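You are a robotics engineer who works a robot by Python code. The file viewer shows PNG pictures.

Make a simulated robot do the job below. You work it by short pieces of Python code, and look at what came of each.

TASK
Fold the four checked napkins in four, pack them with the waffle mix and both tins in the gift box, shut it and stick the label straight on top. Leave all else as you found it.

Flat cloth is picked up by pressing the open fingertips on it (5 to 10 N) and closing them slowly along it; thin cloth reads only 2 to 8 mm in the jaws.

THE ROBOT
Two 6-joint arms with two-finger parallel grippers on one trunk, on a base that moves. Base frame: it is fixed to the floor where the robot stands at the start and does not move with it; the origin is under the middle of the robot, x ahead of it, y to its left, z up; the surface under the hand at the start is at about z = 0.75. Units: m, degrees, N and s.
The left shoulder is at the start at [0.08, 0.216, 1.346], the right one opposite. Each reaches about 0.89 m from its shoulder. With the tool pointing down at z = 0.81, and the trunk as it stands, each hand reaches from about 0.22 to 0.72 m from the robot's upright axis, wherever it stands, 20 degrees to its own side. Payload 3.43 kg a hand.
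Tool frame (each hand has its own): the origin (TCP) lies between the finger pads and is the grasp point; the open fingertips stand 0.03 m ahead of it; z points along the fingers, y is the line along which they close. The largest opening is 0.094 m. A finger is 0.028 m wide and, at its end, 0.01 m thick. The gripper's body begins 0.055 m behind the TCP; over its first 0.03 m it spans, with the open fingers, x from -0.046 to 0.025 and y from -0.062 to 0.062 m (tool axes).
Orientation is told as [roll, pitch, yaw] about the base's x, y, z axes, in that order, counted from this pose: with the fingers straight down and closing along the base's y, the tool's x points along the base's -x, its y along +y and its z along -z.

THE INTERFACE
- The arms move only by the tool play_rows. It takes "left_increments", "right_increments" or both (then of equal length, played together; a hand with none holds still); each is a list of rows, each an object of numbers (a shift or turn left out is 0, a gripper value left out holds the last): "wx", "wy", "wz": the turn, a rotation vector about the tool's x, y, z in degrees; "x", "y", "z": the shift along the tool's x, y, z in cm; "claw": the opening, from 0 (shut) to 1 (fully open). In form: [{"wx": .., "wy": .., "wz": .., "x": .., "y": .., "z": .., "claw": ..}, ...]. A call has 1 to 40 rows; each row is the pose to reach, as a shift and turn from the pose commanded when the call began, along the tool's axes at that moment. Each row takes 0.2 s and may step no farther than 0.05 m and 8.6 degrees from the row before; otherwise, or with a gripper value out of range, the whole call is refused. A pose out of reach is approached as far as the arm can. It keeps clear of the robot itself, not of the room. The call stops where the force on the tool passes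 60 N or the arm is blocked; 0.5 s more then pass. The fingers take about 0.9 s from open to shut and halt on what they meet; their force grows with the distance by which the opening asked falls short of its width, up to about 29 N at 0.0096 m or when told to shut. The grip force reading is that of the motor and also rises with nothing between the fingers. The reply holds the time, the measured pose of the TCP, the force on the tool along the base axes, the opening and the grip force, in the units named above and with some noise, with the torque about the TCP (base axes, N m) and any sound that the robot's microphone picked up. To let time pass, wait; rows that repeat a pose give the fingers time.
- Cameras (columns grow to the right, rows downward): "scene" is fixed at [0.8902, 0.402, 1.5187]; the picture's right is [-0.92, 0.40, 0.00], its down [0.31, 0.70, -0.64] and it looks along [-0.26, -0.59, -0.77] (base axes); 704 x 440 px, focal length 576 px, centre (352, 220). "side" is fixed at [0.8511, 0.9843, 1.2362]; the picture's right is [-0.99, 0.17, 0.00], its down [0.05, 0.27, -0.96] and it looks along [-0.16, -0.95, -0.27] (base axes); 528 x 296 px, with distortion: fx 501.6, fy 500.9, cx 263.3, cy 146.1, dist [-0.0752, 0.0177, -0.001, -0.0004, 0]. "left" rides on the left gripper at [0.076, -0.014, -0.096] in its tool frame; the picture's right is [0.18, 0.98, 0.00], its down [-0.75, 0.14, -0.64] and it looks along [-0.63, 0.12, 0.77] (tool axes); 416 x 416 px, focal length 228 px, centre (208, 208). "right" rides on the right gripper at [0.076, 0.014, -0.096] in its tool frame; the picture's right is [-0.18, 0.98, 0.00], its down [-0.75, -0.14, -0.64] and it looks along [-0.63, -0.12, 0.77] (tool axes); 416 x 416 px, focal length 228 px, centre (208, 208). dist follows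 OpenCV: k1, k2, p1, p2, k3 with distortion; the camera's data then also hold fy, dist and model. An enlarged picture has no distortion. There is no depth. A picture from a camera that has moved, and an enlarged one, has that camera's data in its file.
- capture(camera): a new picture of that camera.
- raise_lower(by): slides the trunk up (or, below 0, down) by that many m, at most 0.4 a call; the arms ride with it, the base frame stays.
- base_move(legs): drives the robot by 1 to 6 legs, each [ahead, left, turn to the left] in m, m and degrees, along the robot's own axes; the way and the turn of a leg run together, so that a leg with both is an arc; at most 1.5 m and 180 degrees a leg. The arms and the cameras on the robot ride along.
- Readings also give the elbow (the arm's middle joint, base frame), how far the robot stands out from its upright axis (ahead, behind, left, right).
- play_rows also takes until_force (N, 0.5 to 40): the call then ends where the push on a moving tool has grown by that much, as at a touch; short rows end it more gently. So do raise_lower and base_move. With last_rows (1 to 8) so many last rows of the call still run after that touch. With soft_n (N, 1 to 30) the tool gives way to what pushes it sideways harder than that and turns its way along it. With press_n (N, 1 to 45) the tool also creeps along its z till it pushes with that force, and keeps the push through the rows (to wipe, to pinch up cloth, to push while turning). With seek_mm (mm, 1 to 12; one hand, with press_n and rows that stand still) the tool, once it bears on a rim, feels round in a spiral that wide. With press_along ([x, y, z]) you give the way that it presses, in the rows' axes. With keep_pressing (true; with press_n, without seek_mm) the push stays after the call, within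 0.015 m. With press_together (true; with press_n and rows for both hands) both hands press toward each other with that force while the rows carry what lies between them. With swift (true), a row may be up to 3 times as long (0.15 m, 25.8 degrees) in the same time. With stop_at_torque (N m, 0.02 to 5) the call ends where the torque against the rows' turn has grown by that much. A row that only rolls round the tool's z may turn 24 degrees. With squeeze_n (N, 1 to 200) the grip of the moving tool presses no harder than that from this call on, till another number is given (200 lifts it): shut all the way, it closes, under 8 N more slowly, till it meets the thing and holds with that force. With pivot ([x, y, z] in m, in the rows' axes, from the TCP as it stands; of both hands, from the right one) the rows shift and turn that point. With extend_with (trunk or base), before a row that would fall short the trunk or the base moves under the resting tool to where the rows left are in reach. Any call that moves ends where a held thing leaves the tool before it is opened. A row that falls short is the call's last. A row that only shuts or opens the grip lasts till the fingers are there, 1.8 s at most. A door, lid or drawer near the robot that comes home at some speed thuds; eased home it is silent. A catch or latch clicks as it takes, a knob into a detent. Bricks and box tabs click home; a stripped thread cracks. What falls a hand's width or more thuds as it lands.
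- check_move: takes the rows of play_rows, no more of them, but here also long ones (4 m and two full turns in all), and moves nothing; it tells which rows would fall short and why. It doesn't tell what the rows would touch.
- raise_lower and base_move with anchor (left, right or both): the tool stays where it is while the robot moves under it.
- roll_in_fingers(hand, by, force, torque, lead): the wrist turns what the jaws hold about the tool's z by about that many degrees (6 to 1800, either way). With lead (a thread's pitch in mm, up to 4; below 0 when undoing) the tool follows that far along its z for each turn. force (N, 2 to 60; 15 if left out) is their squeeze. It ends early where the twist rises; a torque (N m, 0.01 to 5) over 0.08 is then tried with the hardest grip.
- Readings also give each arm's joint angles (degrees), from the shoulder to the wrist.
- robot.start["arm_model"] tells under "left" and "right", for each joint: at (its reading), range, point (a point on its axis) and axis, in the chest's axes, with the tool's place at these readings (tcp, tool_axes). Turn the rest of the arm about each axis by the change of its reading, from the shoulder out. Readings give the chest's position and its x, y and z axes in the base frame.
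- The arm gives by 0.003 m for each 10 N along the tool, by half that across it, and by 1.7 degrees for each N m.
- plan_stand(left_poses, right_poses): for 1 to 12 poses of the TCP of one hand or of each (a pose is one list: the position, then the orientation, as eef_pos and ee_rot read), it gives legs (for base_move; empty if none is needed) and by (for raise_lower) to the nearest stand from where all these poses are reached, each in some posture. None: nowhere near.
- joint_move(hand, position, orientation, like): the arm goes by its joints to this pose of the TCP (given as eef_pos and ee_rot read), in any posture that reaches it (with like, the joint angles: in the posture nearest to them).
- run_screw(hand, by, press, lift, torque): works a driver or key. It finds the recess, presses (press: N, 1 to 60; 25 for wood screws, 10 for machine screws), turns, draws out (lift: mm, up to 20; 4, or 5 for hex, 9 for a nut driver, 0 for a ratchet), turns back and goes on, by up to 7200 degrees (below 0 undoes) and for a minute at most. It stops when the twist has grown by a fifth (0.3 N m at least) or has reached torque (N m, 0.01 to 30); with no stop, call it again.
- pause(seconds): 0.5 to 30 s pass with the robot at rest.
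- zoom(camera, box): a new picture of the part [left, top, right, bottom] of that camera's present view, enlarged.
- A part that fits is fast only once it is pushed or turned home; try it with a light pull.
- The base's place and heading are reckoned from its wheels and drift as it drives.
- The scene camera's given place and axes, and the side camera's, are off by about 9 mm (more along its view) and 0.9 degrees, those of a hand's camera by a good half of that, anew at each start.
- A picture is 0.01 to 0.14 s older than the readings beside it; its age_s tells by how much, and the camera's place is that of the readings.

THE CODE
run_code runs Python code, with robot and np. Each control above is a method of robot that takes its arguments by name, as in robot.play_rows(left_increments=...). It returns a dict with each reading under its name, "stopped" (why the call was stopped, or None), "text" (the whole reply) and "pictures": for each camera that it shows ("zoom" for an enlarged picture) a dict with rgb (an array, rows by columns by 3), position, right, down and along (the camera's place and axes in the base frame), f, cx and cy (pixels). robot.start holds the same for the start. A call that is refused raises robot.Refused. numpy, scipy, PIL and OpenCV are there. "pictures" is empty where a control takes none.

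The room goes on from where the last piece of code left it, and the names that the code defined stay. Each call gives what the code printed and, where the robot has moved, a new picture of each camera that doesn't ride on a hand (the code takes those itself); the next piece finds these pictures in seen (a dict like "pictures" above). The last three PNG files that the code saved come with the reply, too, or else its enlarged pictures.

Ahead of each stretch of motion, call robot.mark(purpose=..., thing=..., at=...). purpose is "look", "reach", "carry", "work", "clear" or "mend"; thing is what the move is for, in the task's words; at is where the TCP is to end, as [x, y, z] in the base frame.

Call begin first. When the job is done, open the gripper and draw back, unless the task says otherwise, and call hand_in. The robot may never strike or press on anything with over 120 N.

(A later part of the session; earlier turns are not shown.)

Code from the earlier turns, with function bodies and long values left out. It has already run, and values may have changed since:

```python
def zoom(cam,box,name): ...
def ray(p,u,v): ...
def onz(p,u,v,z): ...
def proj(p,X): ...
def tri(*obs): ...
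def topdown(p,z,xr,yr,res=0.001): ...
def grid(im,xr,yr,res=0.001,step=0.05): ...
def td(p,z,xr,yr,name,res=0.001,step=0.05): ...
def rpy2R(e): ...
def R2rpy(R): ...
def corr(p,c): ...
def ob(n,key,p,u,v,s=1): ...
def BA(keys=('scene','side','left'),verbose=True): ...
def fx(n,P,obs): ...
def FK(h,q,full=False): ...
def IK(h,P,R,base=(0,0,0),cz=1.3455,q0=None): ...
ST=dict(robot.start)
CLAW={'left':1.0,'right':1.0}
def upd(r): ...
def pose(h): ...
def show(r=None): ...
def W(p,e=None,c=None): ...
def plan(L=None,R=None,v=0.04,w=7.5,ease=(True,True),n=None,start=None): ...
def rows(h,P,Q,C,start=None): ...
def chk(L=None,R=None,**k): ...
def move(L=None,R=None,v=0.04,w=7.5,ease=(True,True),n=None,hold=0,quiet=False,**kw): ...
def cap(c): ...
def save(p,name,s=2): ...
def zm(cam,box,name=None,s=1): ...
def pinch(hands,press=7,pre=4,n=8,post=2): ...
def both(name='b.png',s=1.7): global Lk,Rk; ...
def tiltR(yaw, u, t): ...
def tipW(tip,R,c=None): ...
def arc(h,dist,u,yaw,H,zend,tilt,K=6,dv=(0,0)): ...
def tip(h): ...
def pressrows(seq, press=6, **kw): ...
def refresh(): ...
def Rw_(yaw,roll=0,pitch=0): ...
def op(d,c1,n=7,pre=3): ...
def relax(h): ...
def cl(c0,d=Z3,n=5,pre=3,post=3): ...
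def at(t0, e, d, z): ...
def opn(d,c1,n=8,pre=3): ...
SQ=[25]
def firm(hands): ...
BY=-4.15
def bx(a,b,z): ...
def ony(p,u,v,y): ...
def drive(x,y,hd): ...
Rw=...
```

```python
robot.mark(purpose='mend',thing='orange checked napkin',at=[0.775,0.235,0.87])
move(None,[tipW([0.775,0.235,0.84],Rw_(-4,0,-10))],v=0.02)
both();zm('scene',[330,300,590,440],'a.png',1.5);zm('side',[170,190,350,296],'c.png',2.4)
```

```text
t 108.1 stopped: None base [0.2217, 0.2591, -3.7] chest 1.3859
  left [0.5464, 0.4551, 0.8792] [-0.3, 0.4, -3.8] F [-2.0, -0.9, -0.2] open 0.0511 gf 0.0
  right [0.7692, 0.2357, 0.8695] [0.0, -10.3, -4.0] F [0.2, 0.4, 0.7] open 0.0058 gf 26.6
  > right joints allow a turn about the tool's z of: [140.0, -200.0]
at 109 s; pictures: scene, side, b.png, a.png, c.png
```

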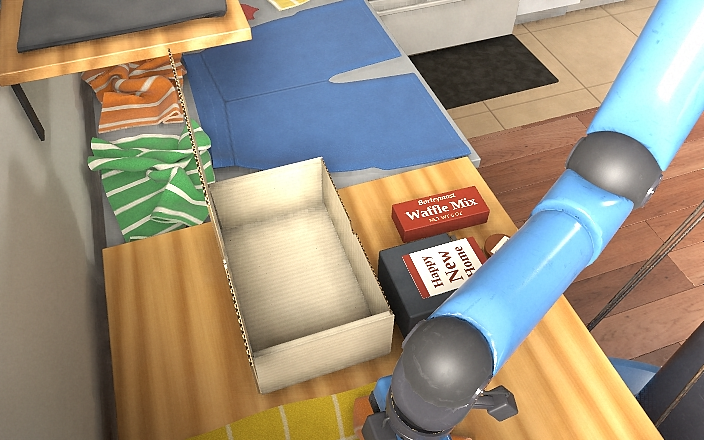

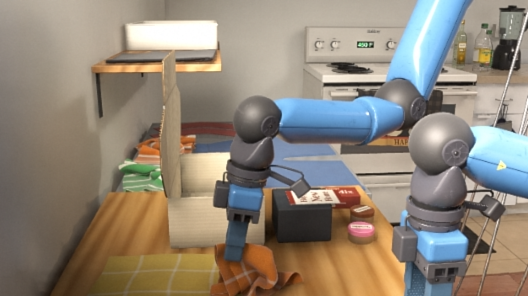

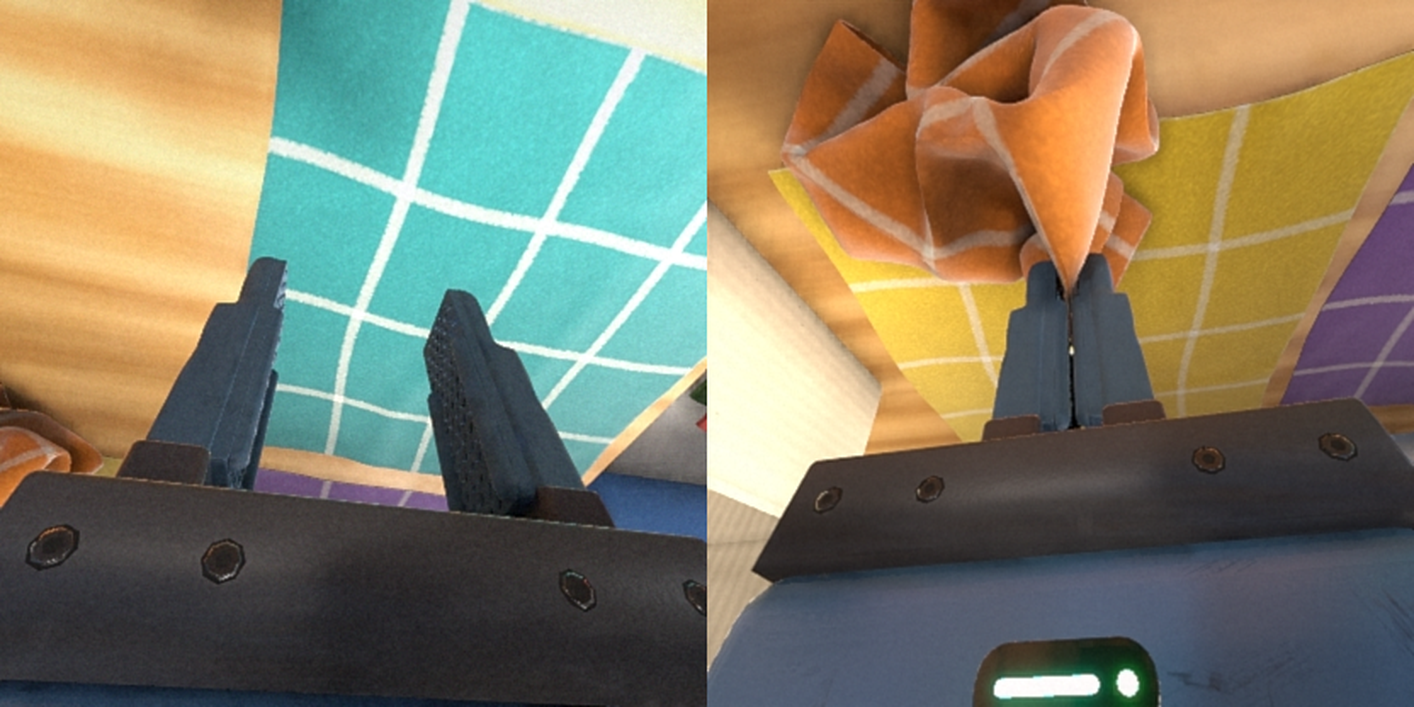

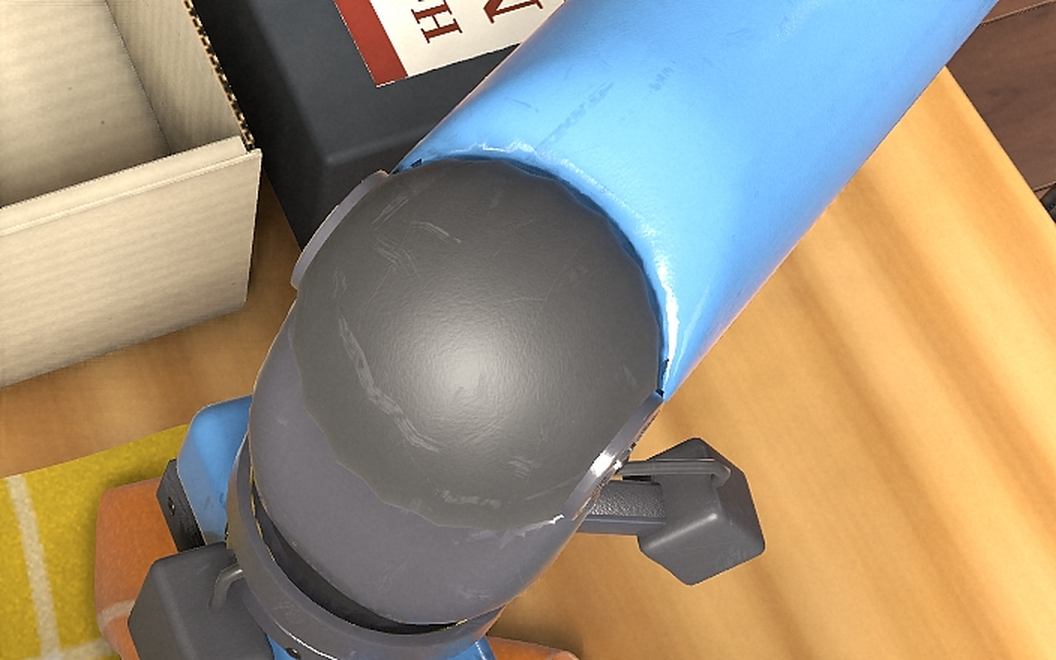

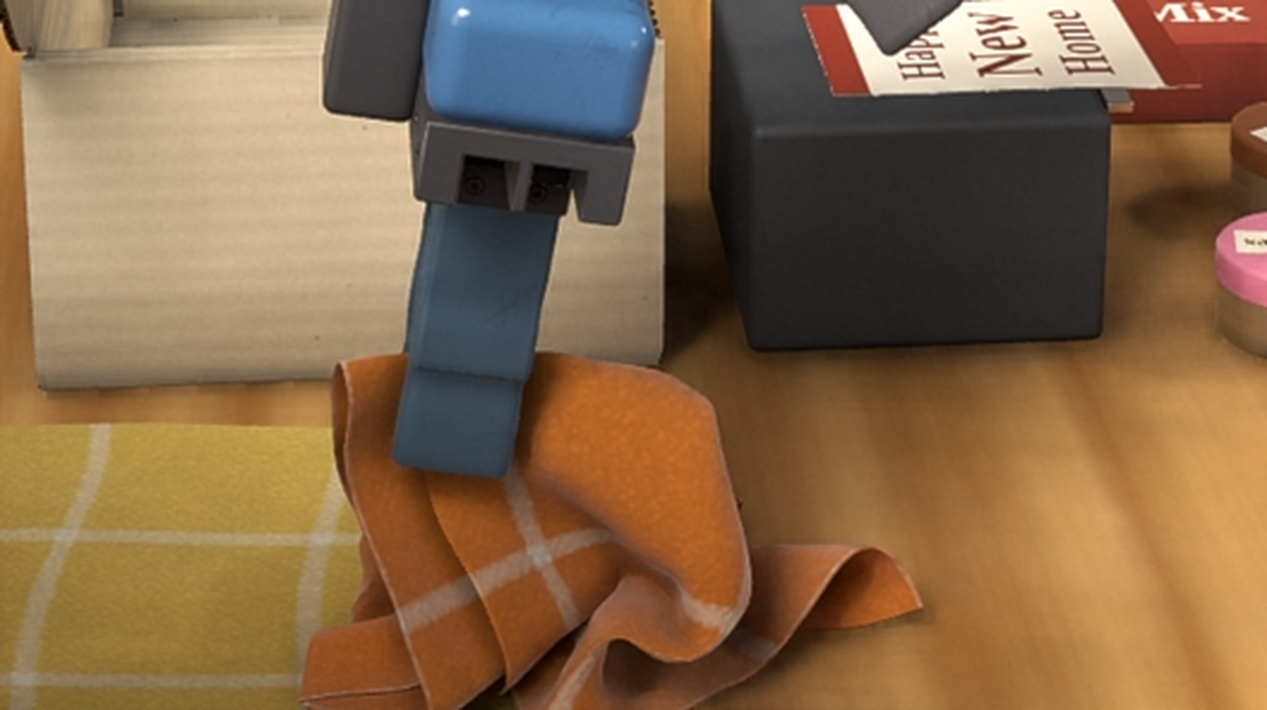

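```python
robot.mark(purpose='mend',thing='orange checked napkin',at=[0.66,0.215,0.89])
Rw=[tipW([0.778,0.238,0.845],Rw_(-4,0,-10),0.45),tipW([0.765,0.232,0.885],Rw_(-4,0,-8),0.55),tipW([0.665,0.215,0.875],Rw_(-4,0,0),0.55)]
move(None,Rw,v=[0.004,0.02,0.04],squeeze_n=200)
Rk=cap('right');save(Rk,'b.png',2);zm('scene',[330,300,590,440],'a.png',1.5);ZD=zm('side',[170,190,350,296],'c.png',2.4)
```

```text
t 111.5 stopped: None base [0.2217, 0.2591, -3.7] chest 1.3859
  left [0.5465, 0.4551, 0.8791] [-0.3, 0.4, -3.8] F [-2.0, -0.3, 0.1] open 0.0511 gf 0.0
  right [0.6652, 0.2156, 0.9063] [-0.1, 0.2, -4.0] F [0.7, 0.1, -0.6] open 0.0518 gf 0.0
  > right joints allow a turn about the tool's z of: [140.0, -200.0]
at 111 s; pictures: scene, side, b.png, a.png, c.png
```

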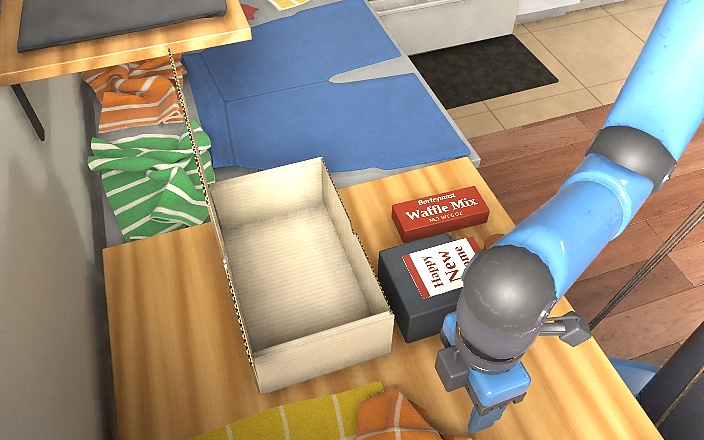

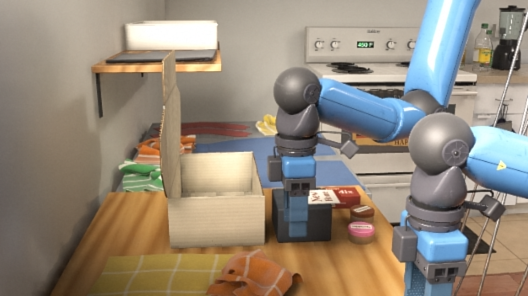

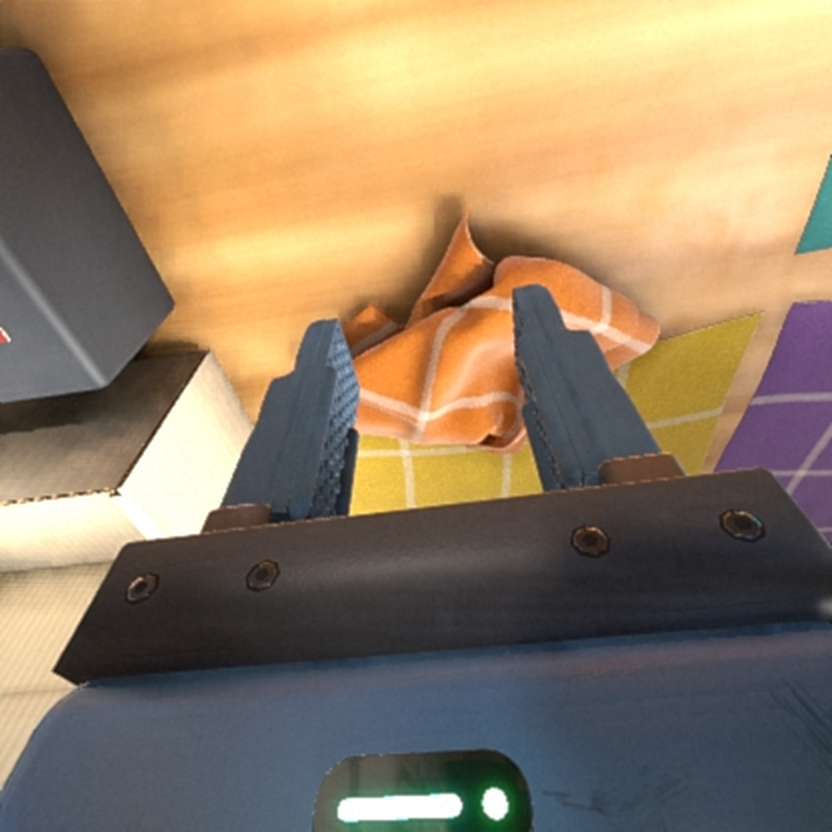

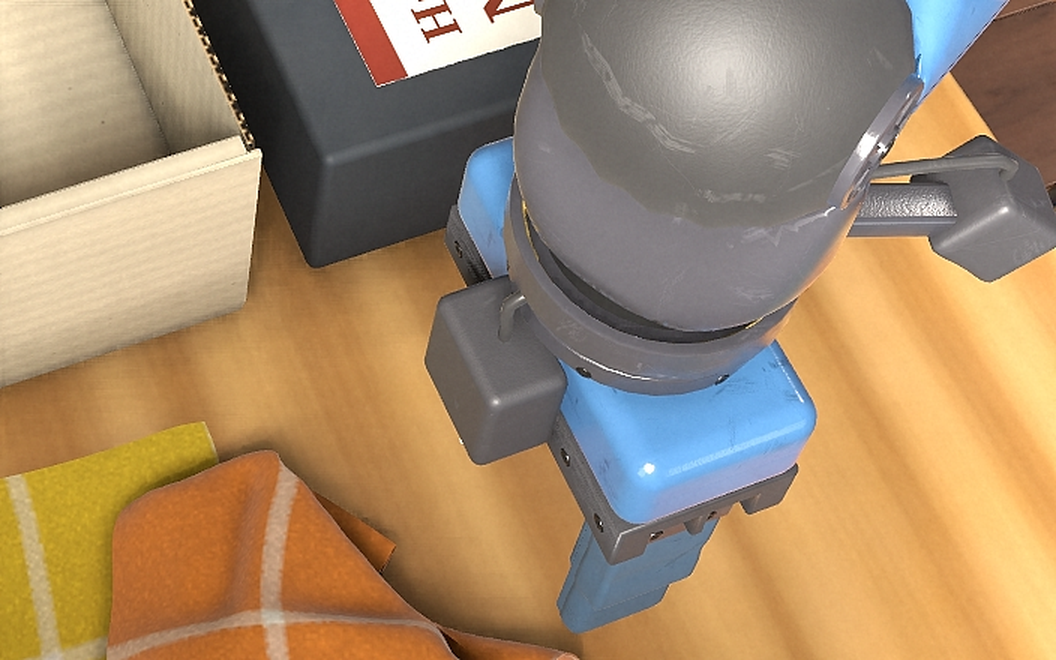

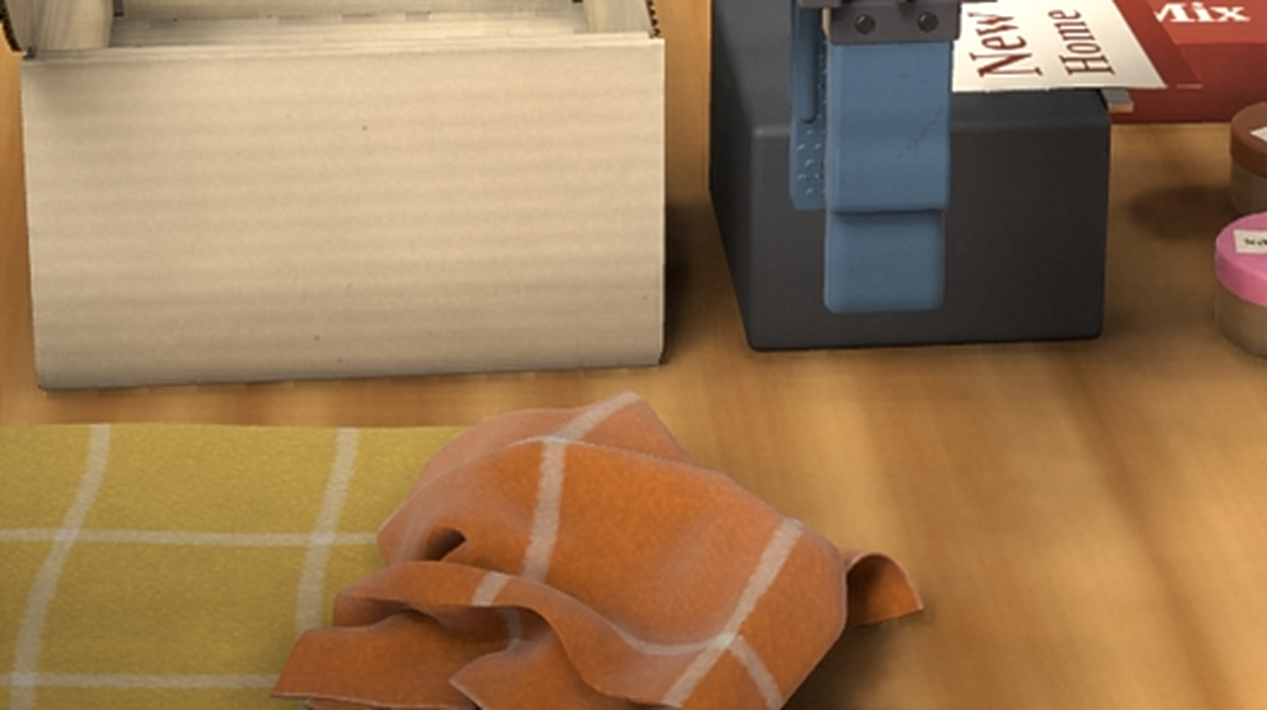

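```python
zr=zm('right',[185,85,285,185],'b.png',2)
print(tri((Rk,465/2,213/2),(ZD,922/2.4,608/2.4)))
for z in (0.785,0.80,0.81): print(z,onz(Rk,465/2,213/2,z),onz(Rk,470/2,240/2,z),onz(Rk,495/2,263/2,z),onz(Rk,410/2,310/2,z))
```

```text
(array([0.6534, 0.2369, 0.7869]), [0.0027, 0.0027])
0.785 [0.6566 0.2359 0.785 ] [0.6689 0.2359 0.785 ] [0.6827 0.2456 0.785 ] [0.6961 0.1995 0.785 ]
0.8 [0.6521 0.2355 0.8   ] [0.6636 0.2355 0.8   ] [0.6764 0.2445 0.8   ] [0.6889 0.2017 0.8   ]
0.81 [0.6491 0.2353 0.81  ] [0.66   0.2353 0.81  ] [0.6723 0.2438 0.81  ] [0.6841 0.2031 0.81  ]
at 111 s; pictures: b.png
```

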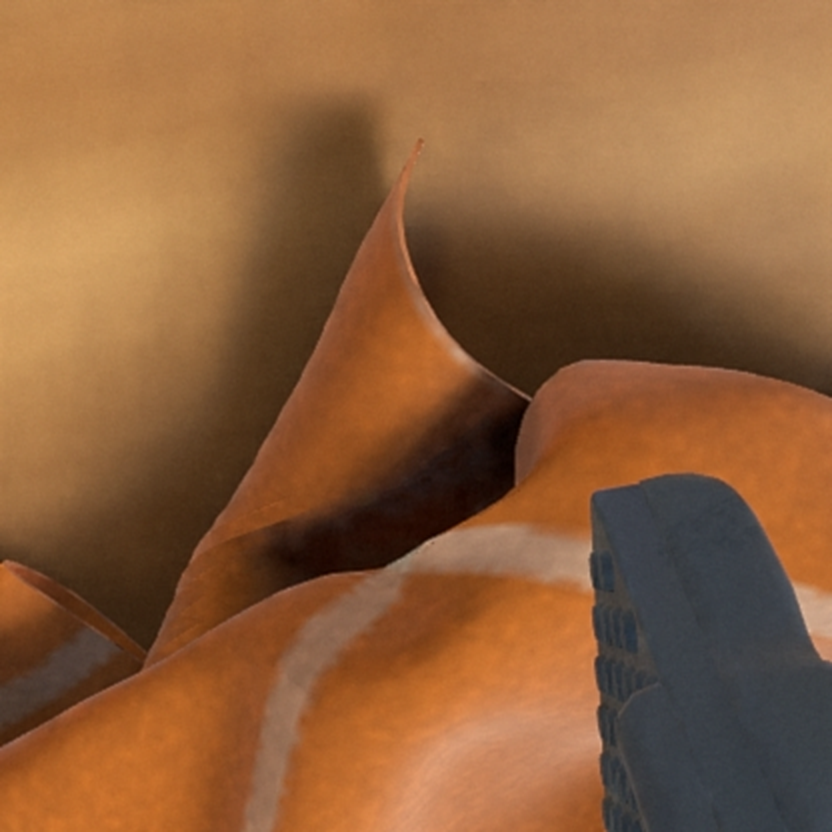

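```python
def shut(hands,sq=None,n=2):
    SQ[0]=sq or (24 if SQ[0]!=24 else 25)
    r=upd(robot.play_rows(squeeze_n=SQ[0],**{h+'_increments':[dict(claw=0)]*n for h in hands}))
    for h in hands: CLAW[h]=0.0
    print('shut',[(h,ST[h+'_opening'],ST[h+'_gripper_force']) for h in hands],r['clock']);return r
robot.mark(purpose='mend',thing='orange checked napkin',at=[0.661,0.231,0.813])
move(None,[tipW([0.659,0.229,0.82],Rw_(-15),0.42),tipW([0.661,0.231,0.7835],Rw_(-15),0.42)],v=[0.03,0.015],quiet=True)
shut(['right'])
save(zm('right',[140,90,300,250]),'b.png',2)
Rw=[tipW([0.66,0.24,0.88],Rw_(-10,0,-8)),tipW([0.68,0.27,1.0],Rw_(5,0,-35)),tipW([0.69,0.28,1.11],Rw_(15,0,-55))]
chk(None,Rw)
```

```text
shut [('right', 0.0019, 29.3)] 114.7
11 rows: every row is in reach
at 115 s; pictures: scene, side, b.png
```

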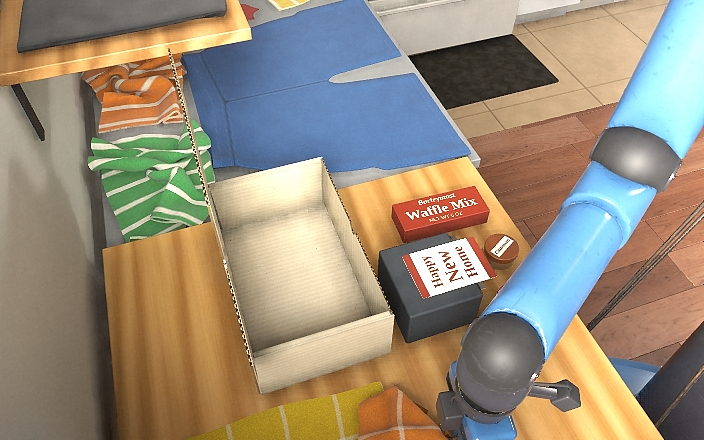

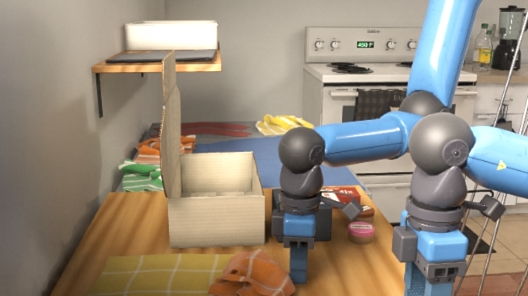

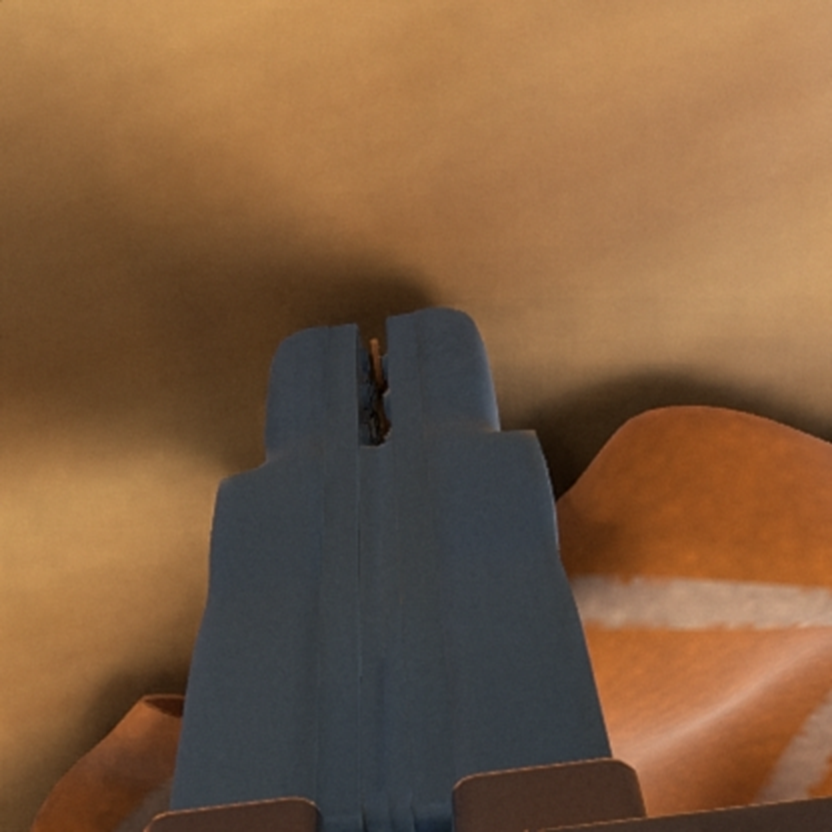

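```python
Rw=[tipW([0.66,0.24,0.88],Rw_(-10,0,-8)),tipW([0.665,0.26,1.0],Rw_(5,0,-35)),tipW([0.66,0.27,1.115],Rw_(15,0,-55))]
robot.mark(purpose='mend',thing='orange checked napkin',at=list(Rw[-1][0]))
move(None,Rw,v=0.035)
both();ZD=zm('side',[200,70,420,296],'c.png',3)
```

```text
t 117.5 stopped: None base [0.2217, 0.2591, -3.7] chest 1.3859
  left [0.5464, 0.455, 0.8792] [-0.3, 0.4, -3.8] F [-2.0, -0.4, 0.0] open 0.0511 gf 0.0
  right [0.6375, 0.2619, 1.1324] [0.6, -54.9, 14.7] F [-0.2, 0.8, 1.1] open 0.0019 gf 28.7
  > right joints allow a turn about the tool's z of: [150.0, -190.0]
at 118 s; pictures: scene, side, b.png, c.png
```

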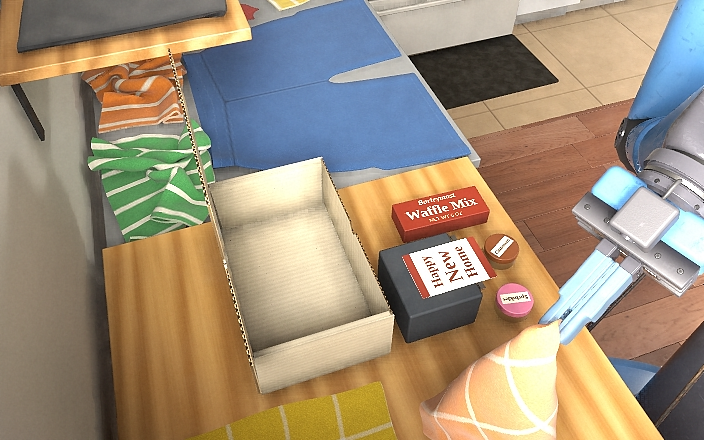

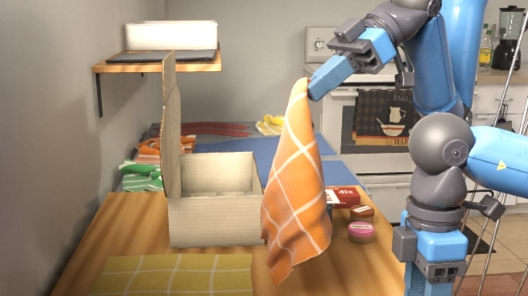

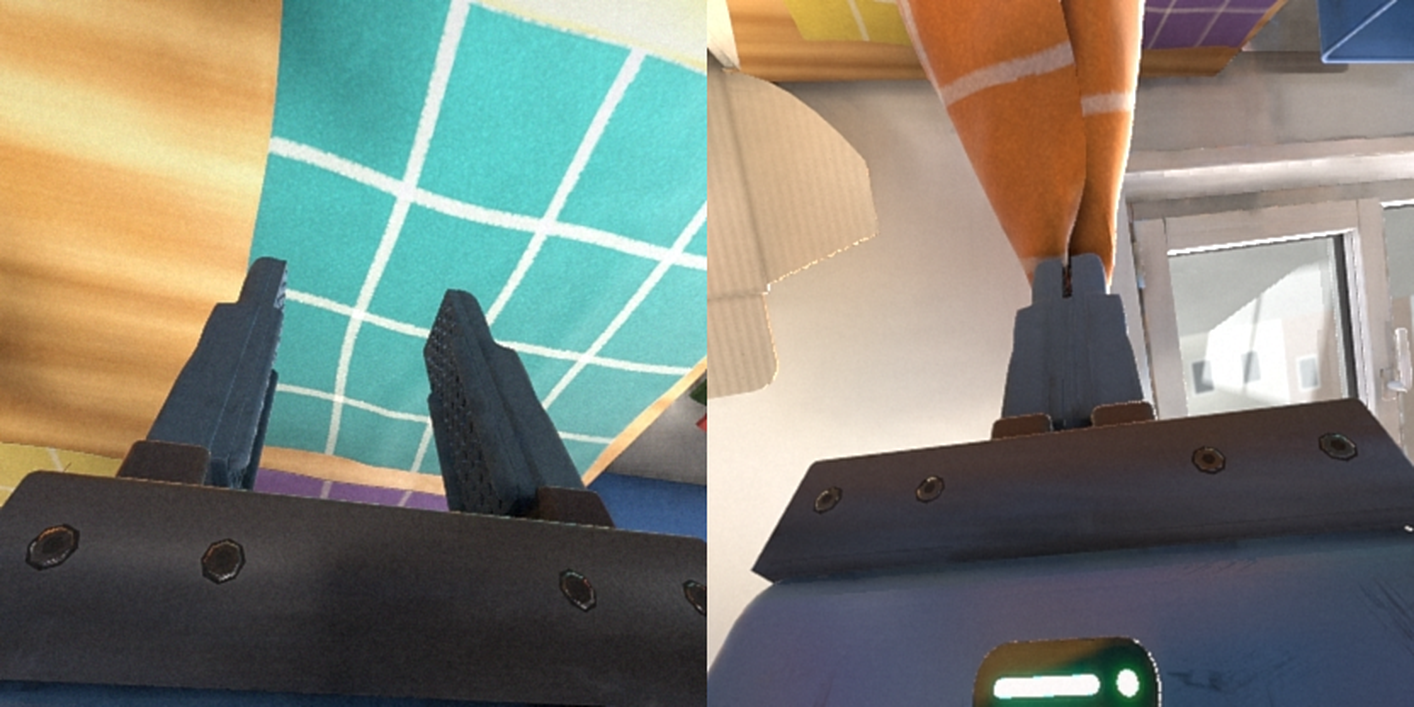

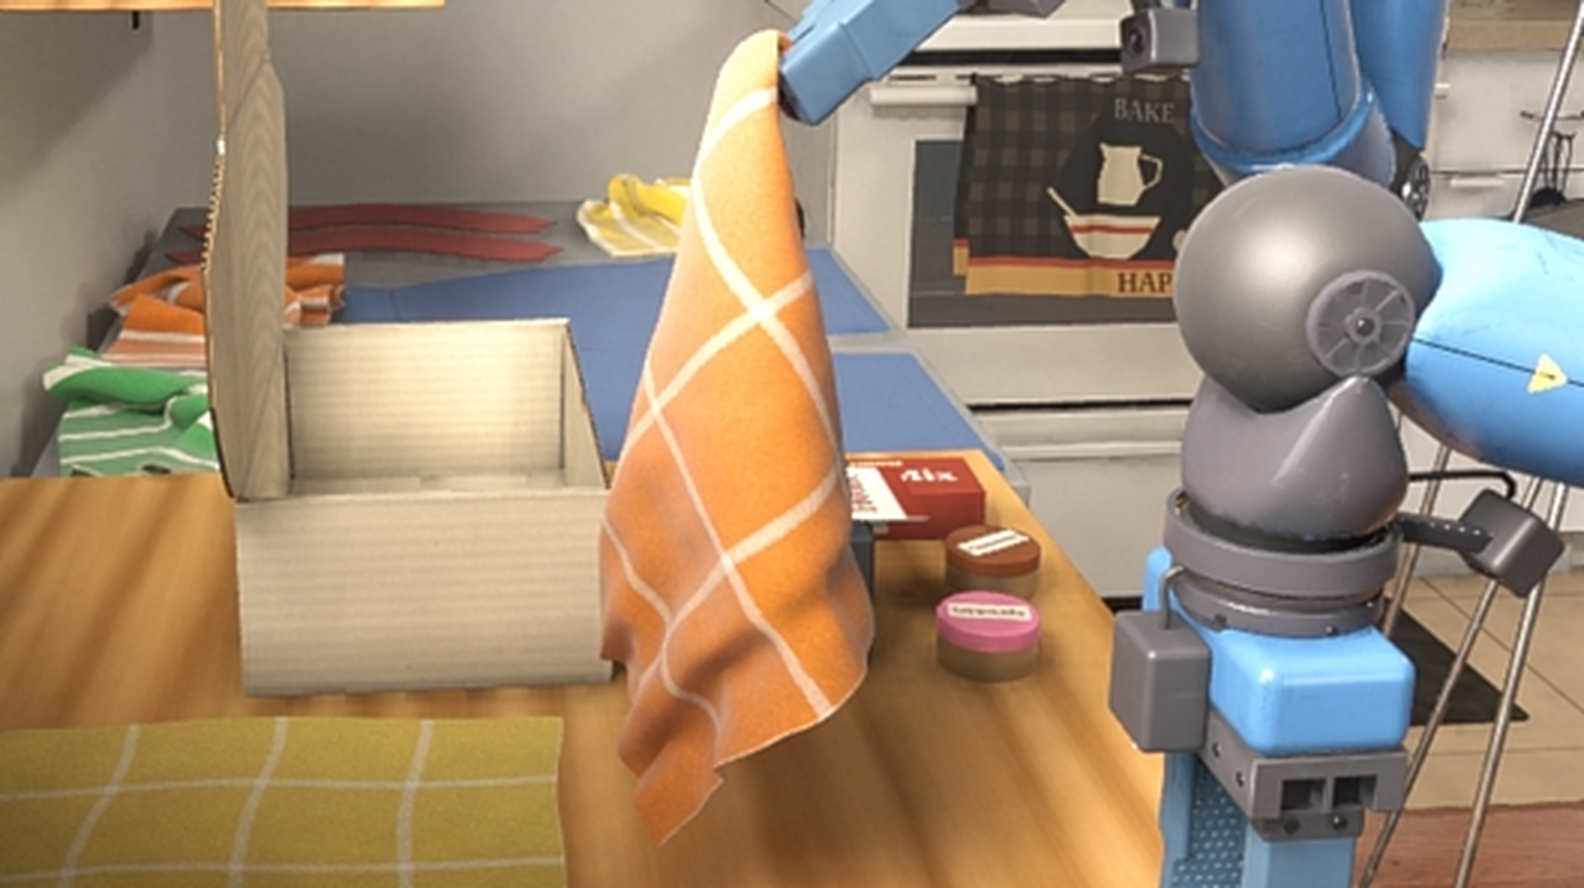

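```python
RLID=Rk
Lw=[tipW([0.565,0.365,0.875],Rw_(-42,0,-42),0.55)]
chk(Lw,None)
robot.mark(purpose='mend',thing='orange checked napkin',at=list(Lw[-1][0]))
move(Lw,None)
Lk=cap('left');save(Lk,'b.png',2.5);zm('scene',[400,310,610,440],'a.png',1.6)
```

```text
9 rows: every row is in reach
t 123.4 stopped: None base [0.2217, 0.2591, -3.7] chest 1.3859
  left [0.5504, 0.3782, 0.8976] [0.2, -42.1, -42.0] F [-1.8, -0.9, 0.0] open 0.0511 gf 0.0
  right [0.6378, 0.2619, 1.132] [0.7, -54.9, 14.6] F [0.0, 1.0, 1.4] open 0.0019 gf 28.5
  > left joints allow a turn about the tool's z of: [120.0, -220.0]
at 123 s; pictures: scene, side, b.png, a.png
```

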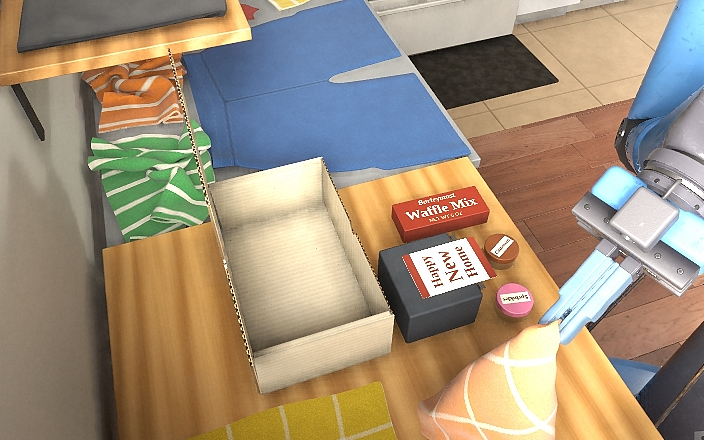

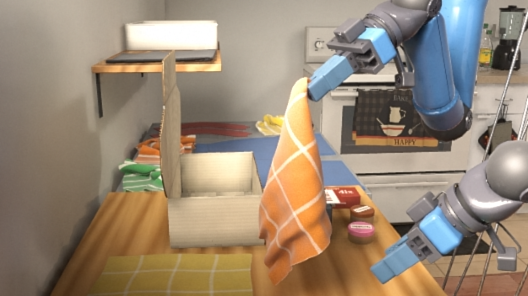

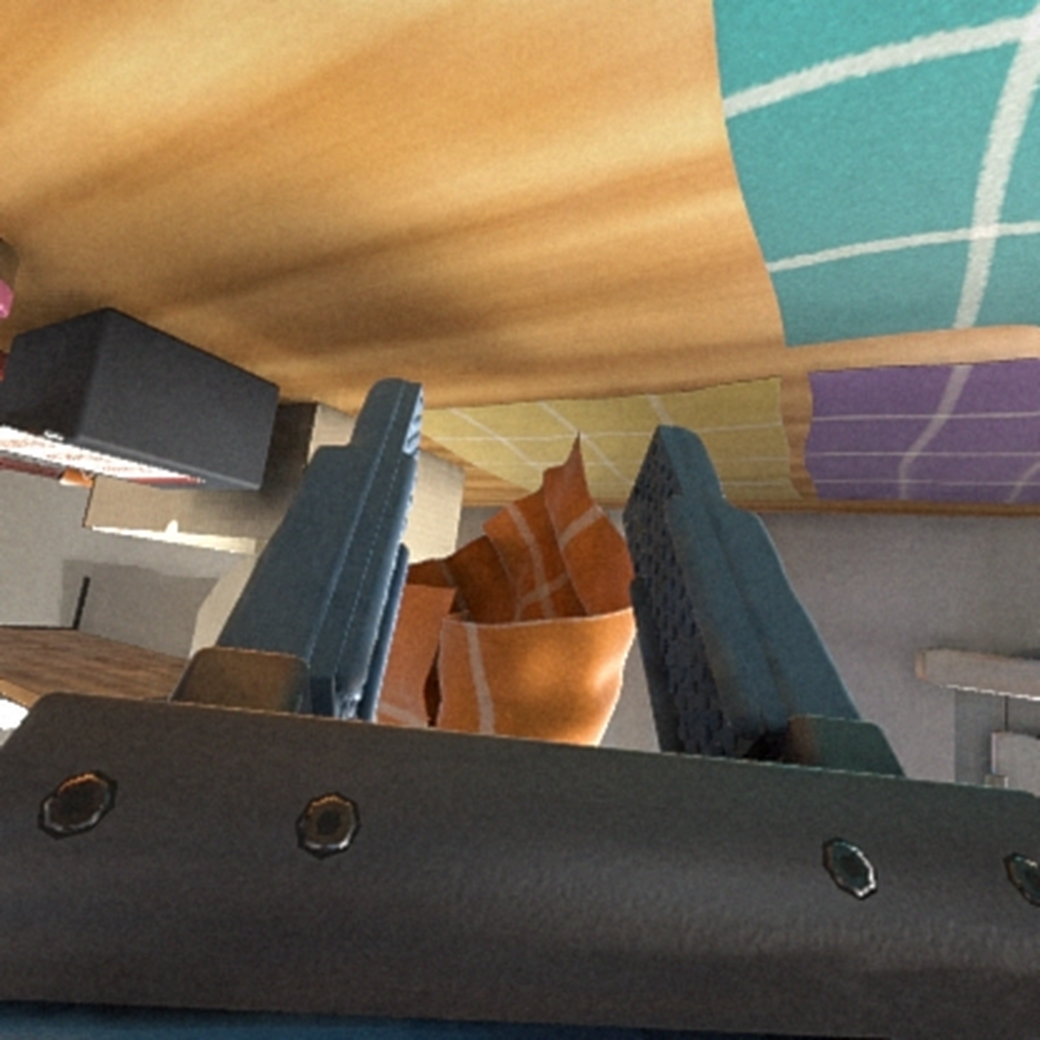

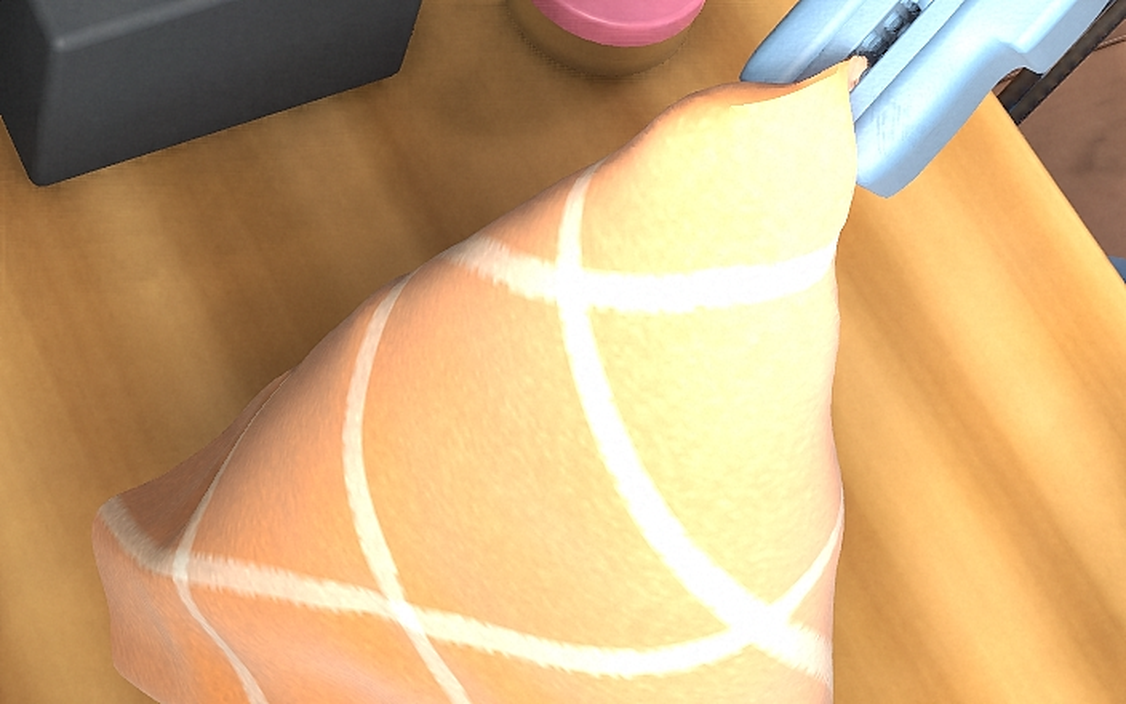

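```python
ZL=zm('left',[140,160,280,300]);save(np.ascontiguousarray(ZL['rgb'][::-1,::-1]),'b.png',2.4)
ZR=zm('right',[80,0,300,200]);save(np.ascontiguousarray(ZR['rgb'][::-1,::-1]),'a.png',2)
ZD=zm('side',[240,180,360,296],'c.png',2.6)
print('bottom',tri((Lk,578/2.5,435/2.5),(cap('side'),276,289)))
```

```text
bottom (array([0.7096, 0.2939, 0.8149]), [0.0036, 0.0036])
at 123 s; pictures: b.png, a.png, c.png
```

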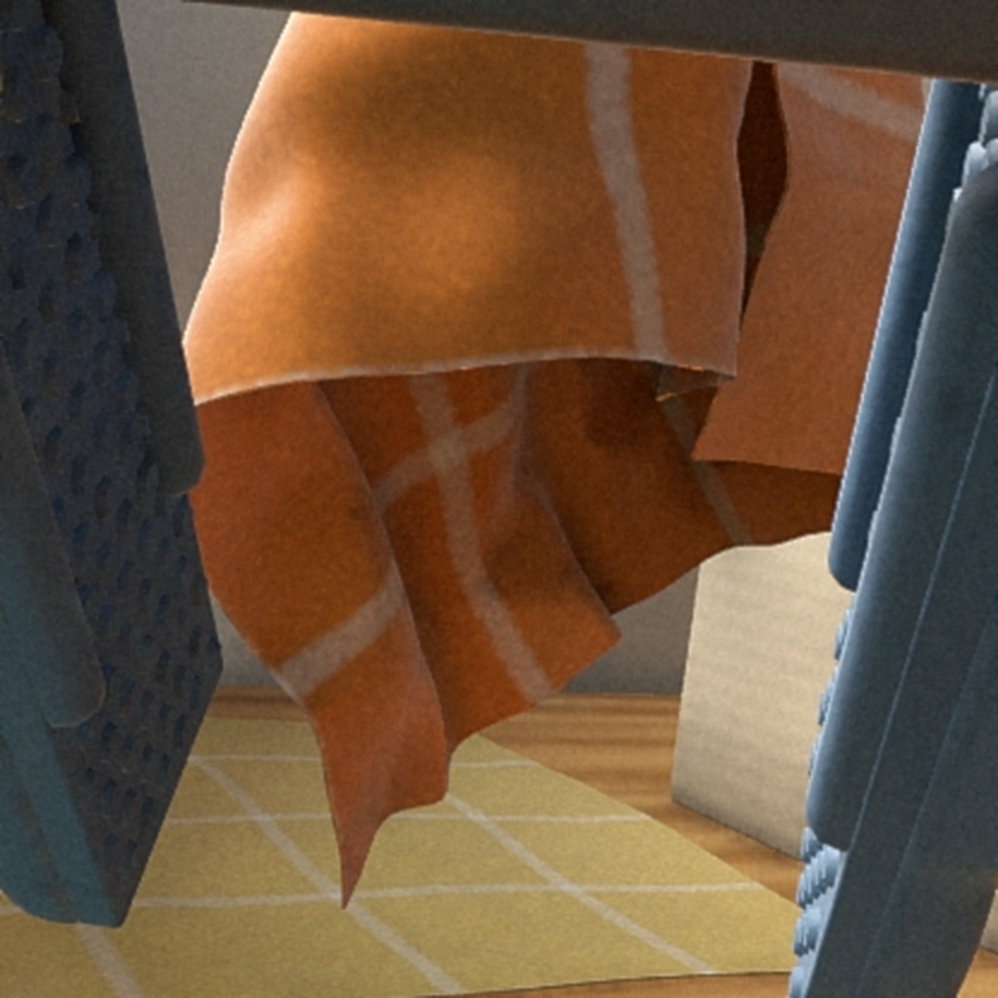

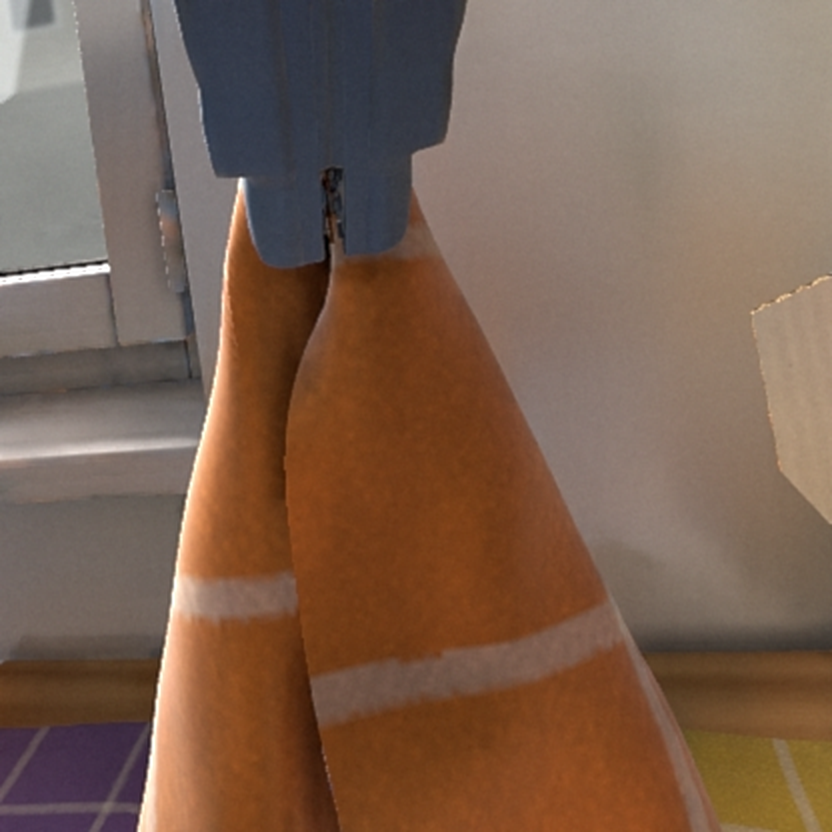

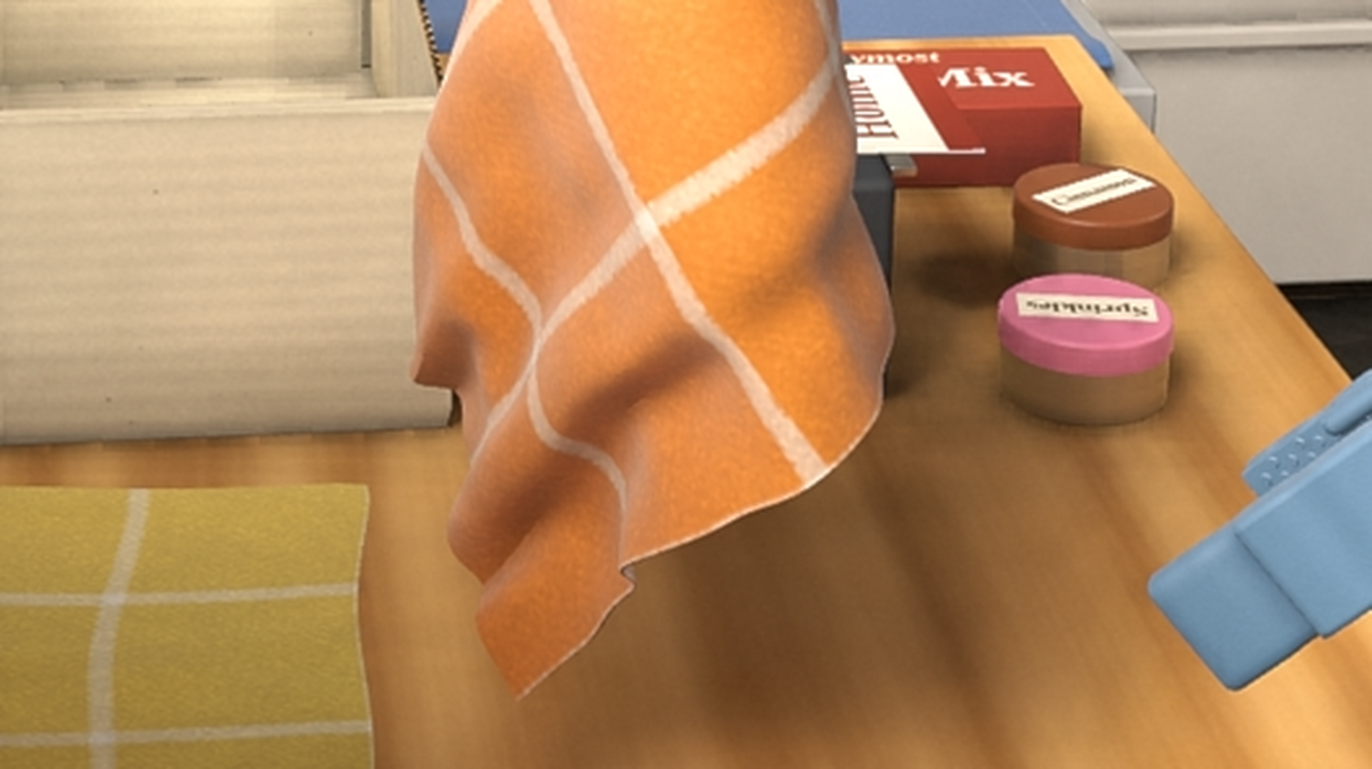

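```python
Rw=[tipW([0.665,0.27,1.185],Rw_(15,0,-60))]
Lw=[tipW([0.665,0.345,0.905],Rw_(-45,0,-75),0.55)]
chk(Lw,Rw)
robot.mark(purpose='mend',thing='orange checked napkin',at=list(Lw[-1][0]))
move(Lw,Rw,v=0.025,w=6)
Lk=cap('left');save(Lk,'b.png',2.5);ZD=zm('side',[220,140,380,290],'c.png',2.6)
```

```text
6 rows: every row is in reach
t 125.4 stopped: None base [0.2217, 0.2591, -3.7] chest 1.3859
  left [0.6441, 0.3654, 0.9123] [0.0, -75.0, -45.0] F [-3.6, -2.7, 1.3] open 0.0511 gf 0.0
  right [0.6405, 0.2653, 1.1992] [-0.5, -59.7, 14.9] F [2.0, 0.7, 1.6] open 0.0019 gf 28.7
  > left joints allow a turn about the tool's z of: [80.0, -260.0]
  > right joints allow a turn about the tool's z of: [0.0, 0.0]
at 126 s; pictures: scene, side, b.png, c.png
```

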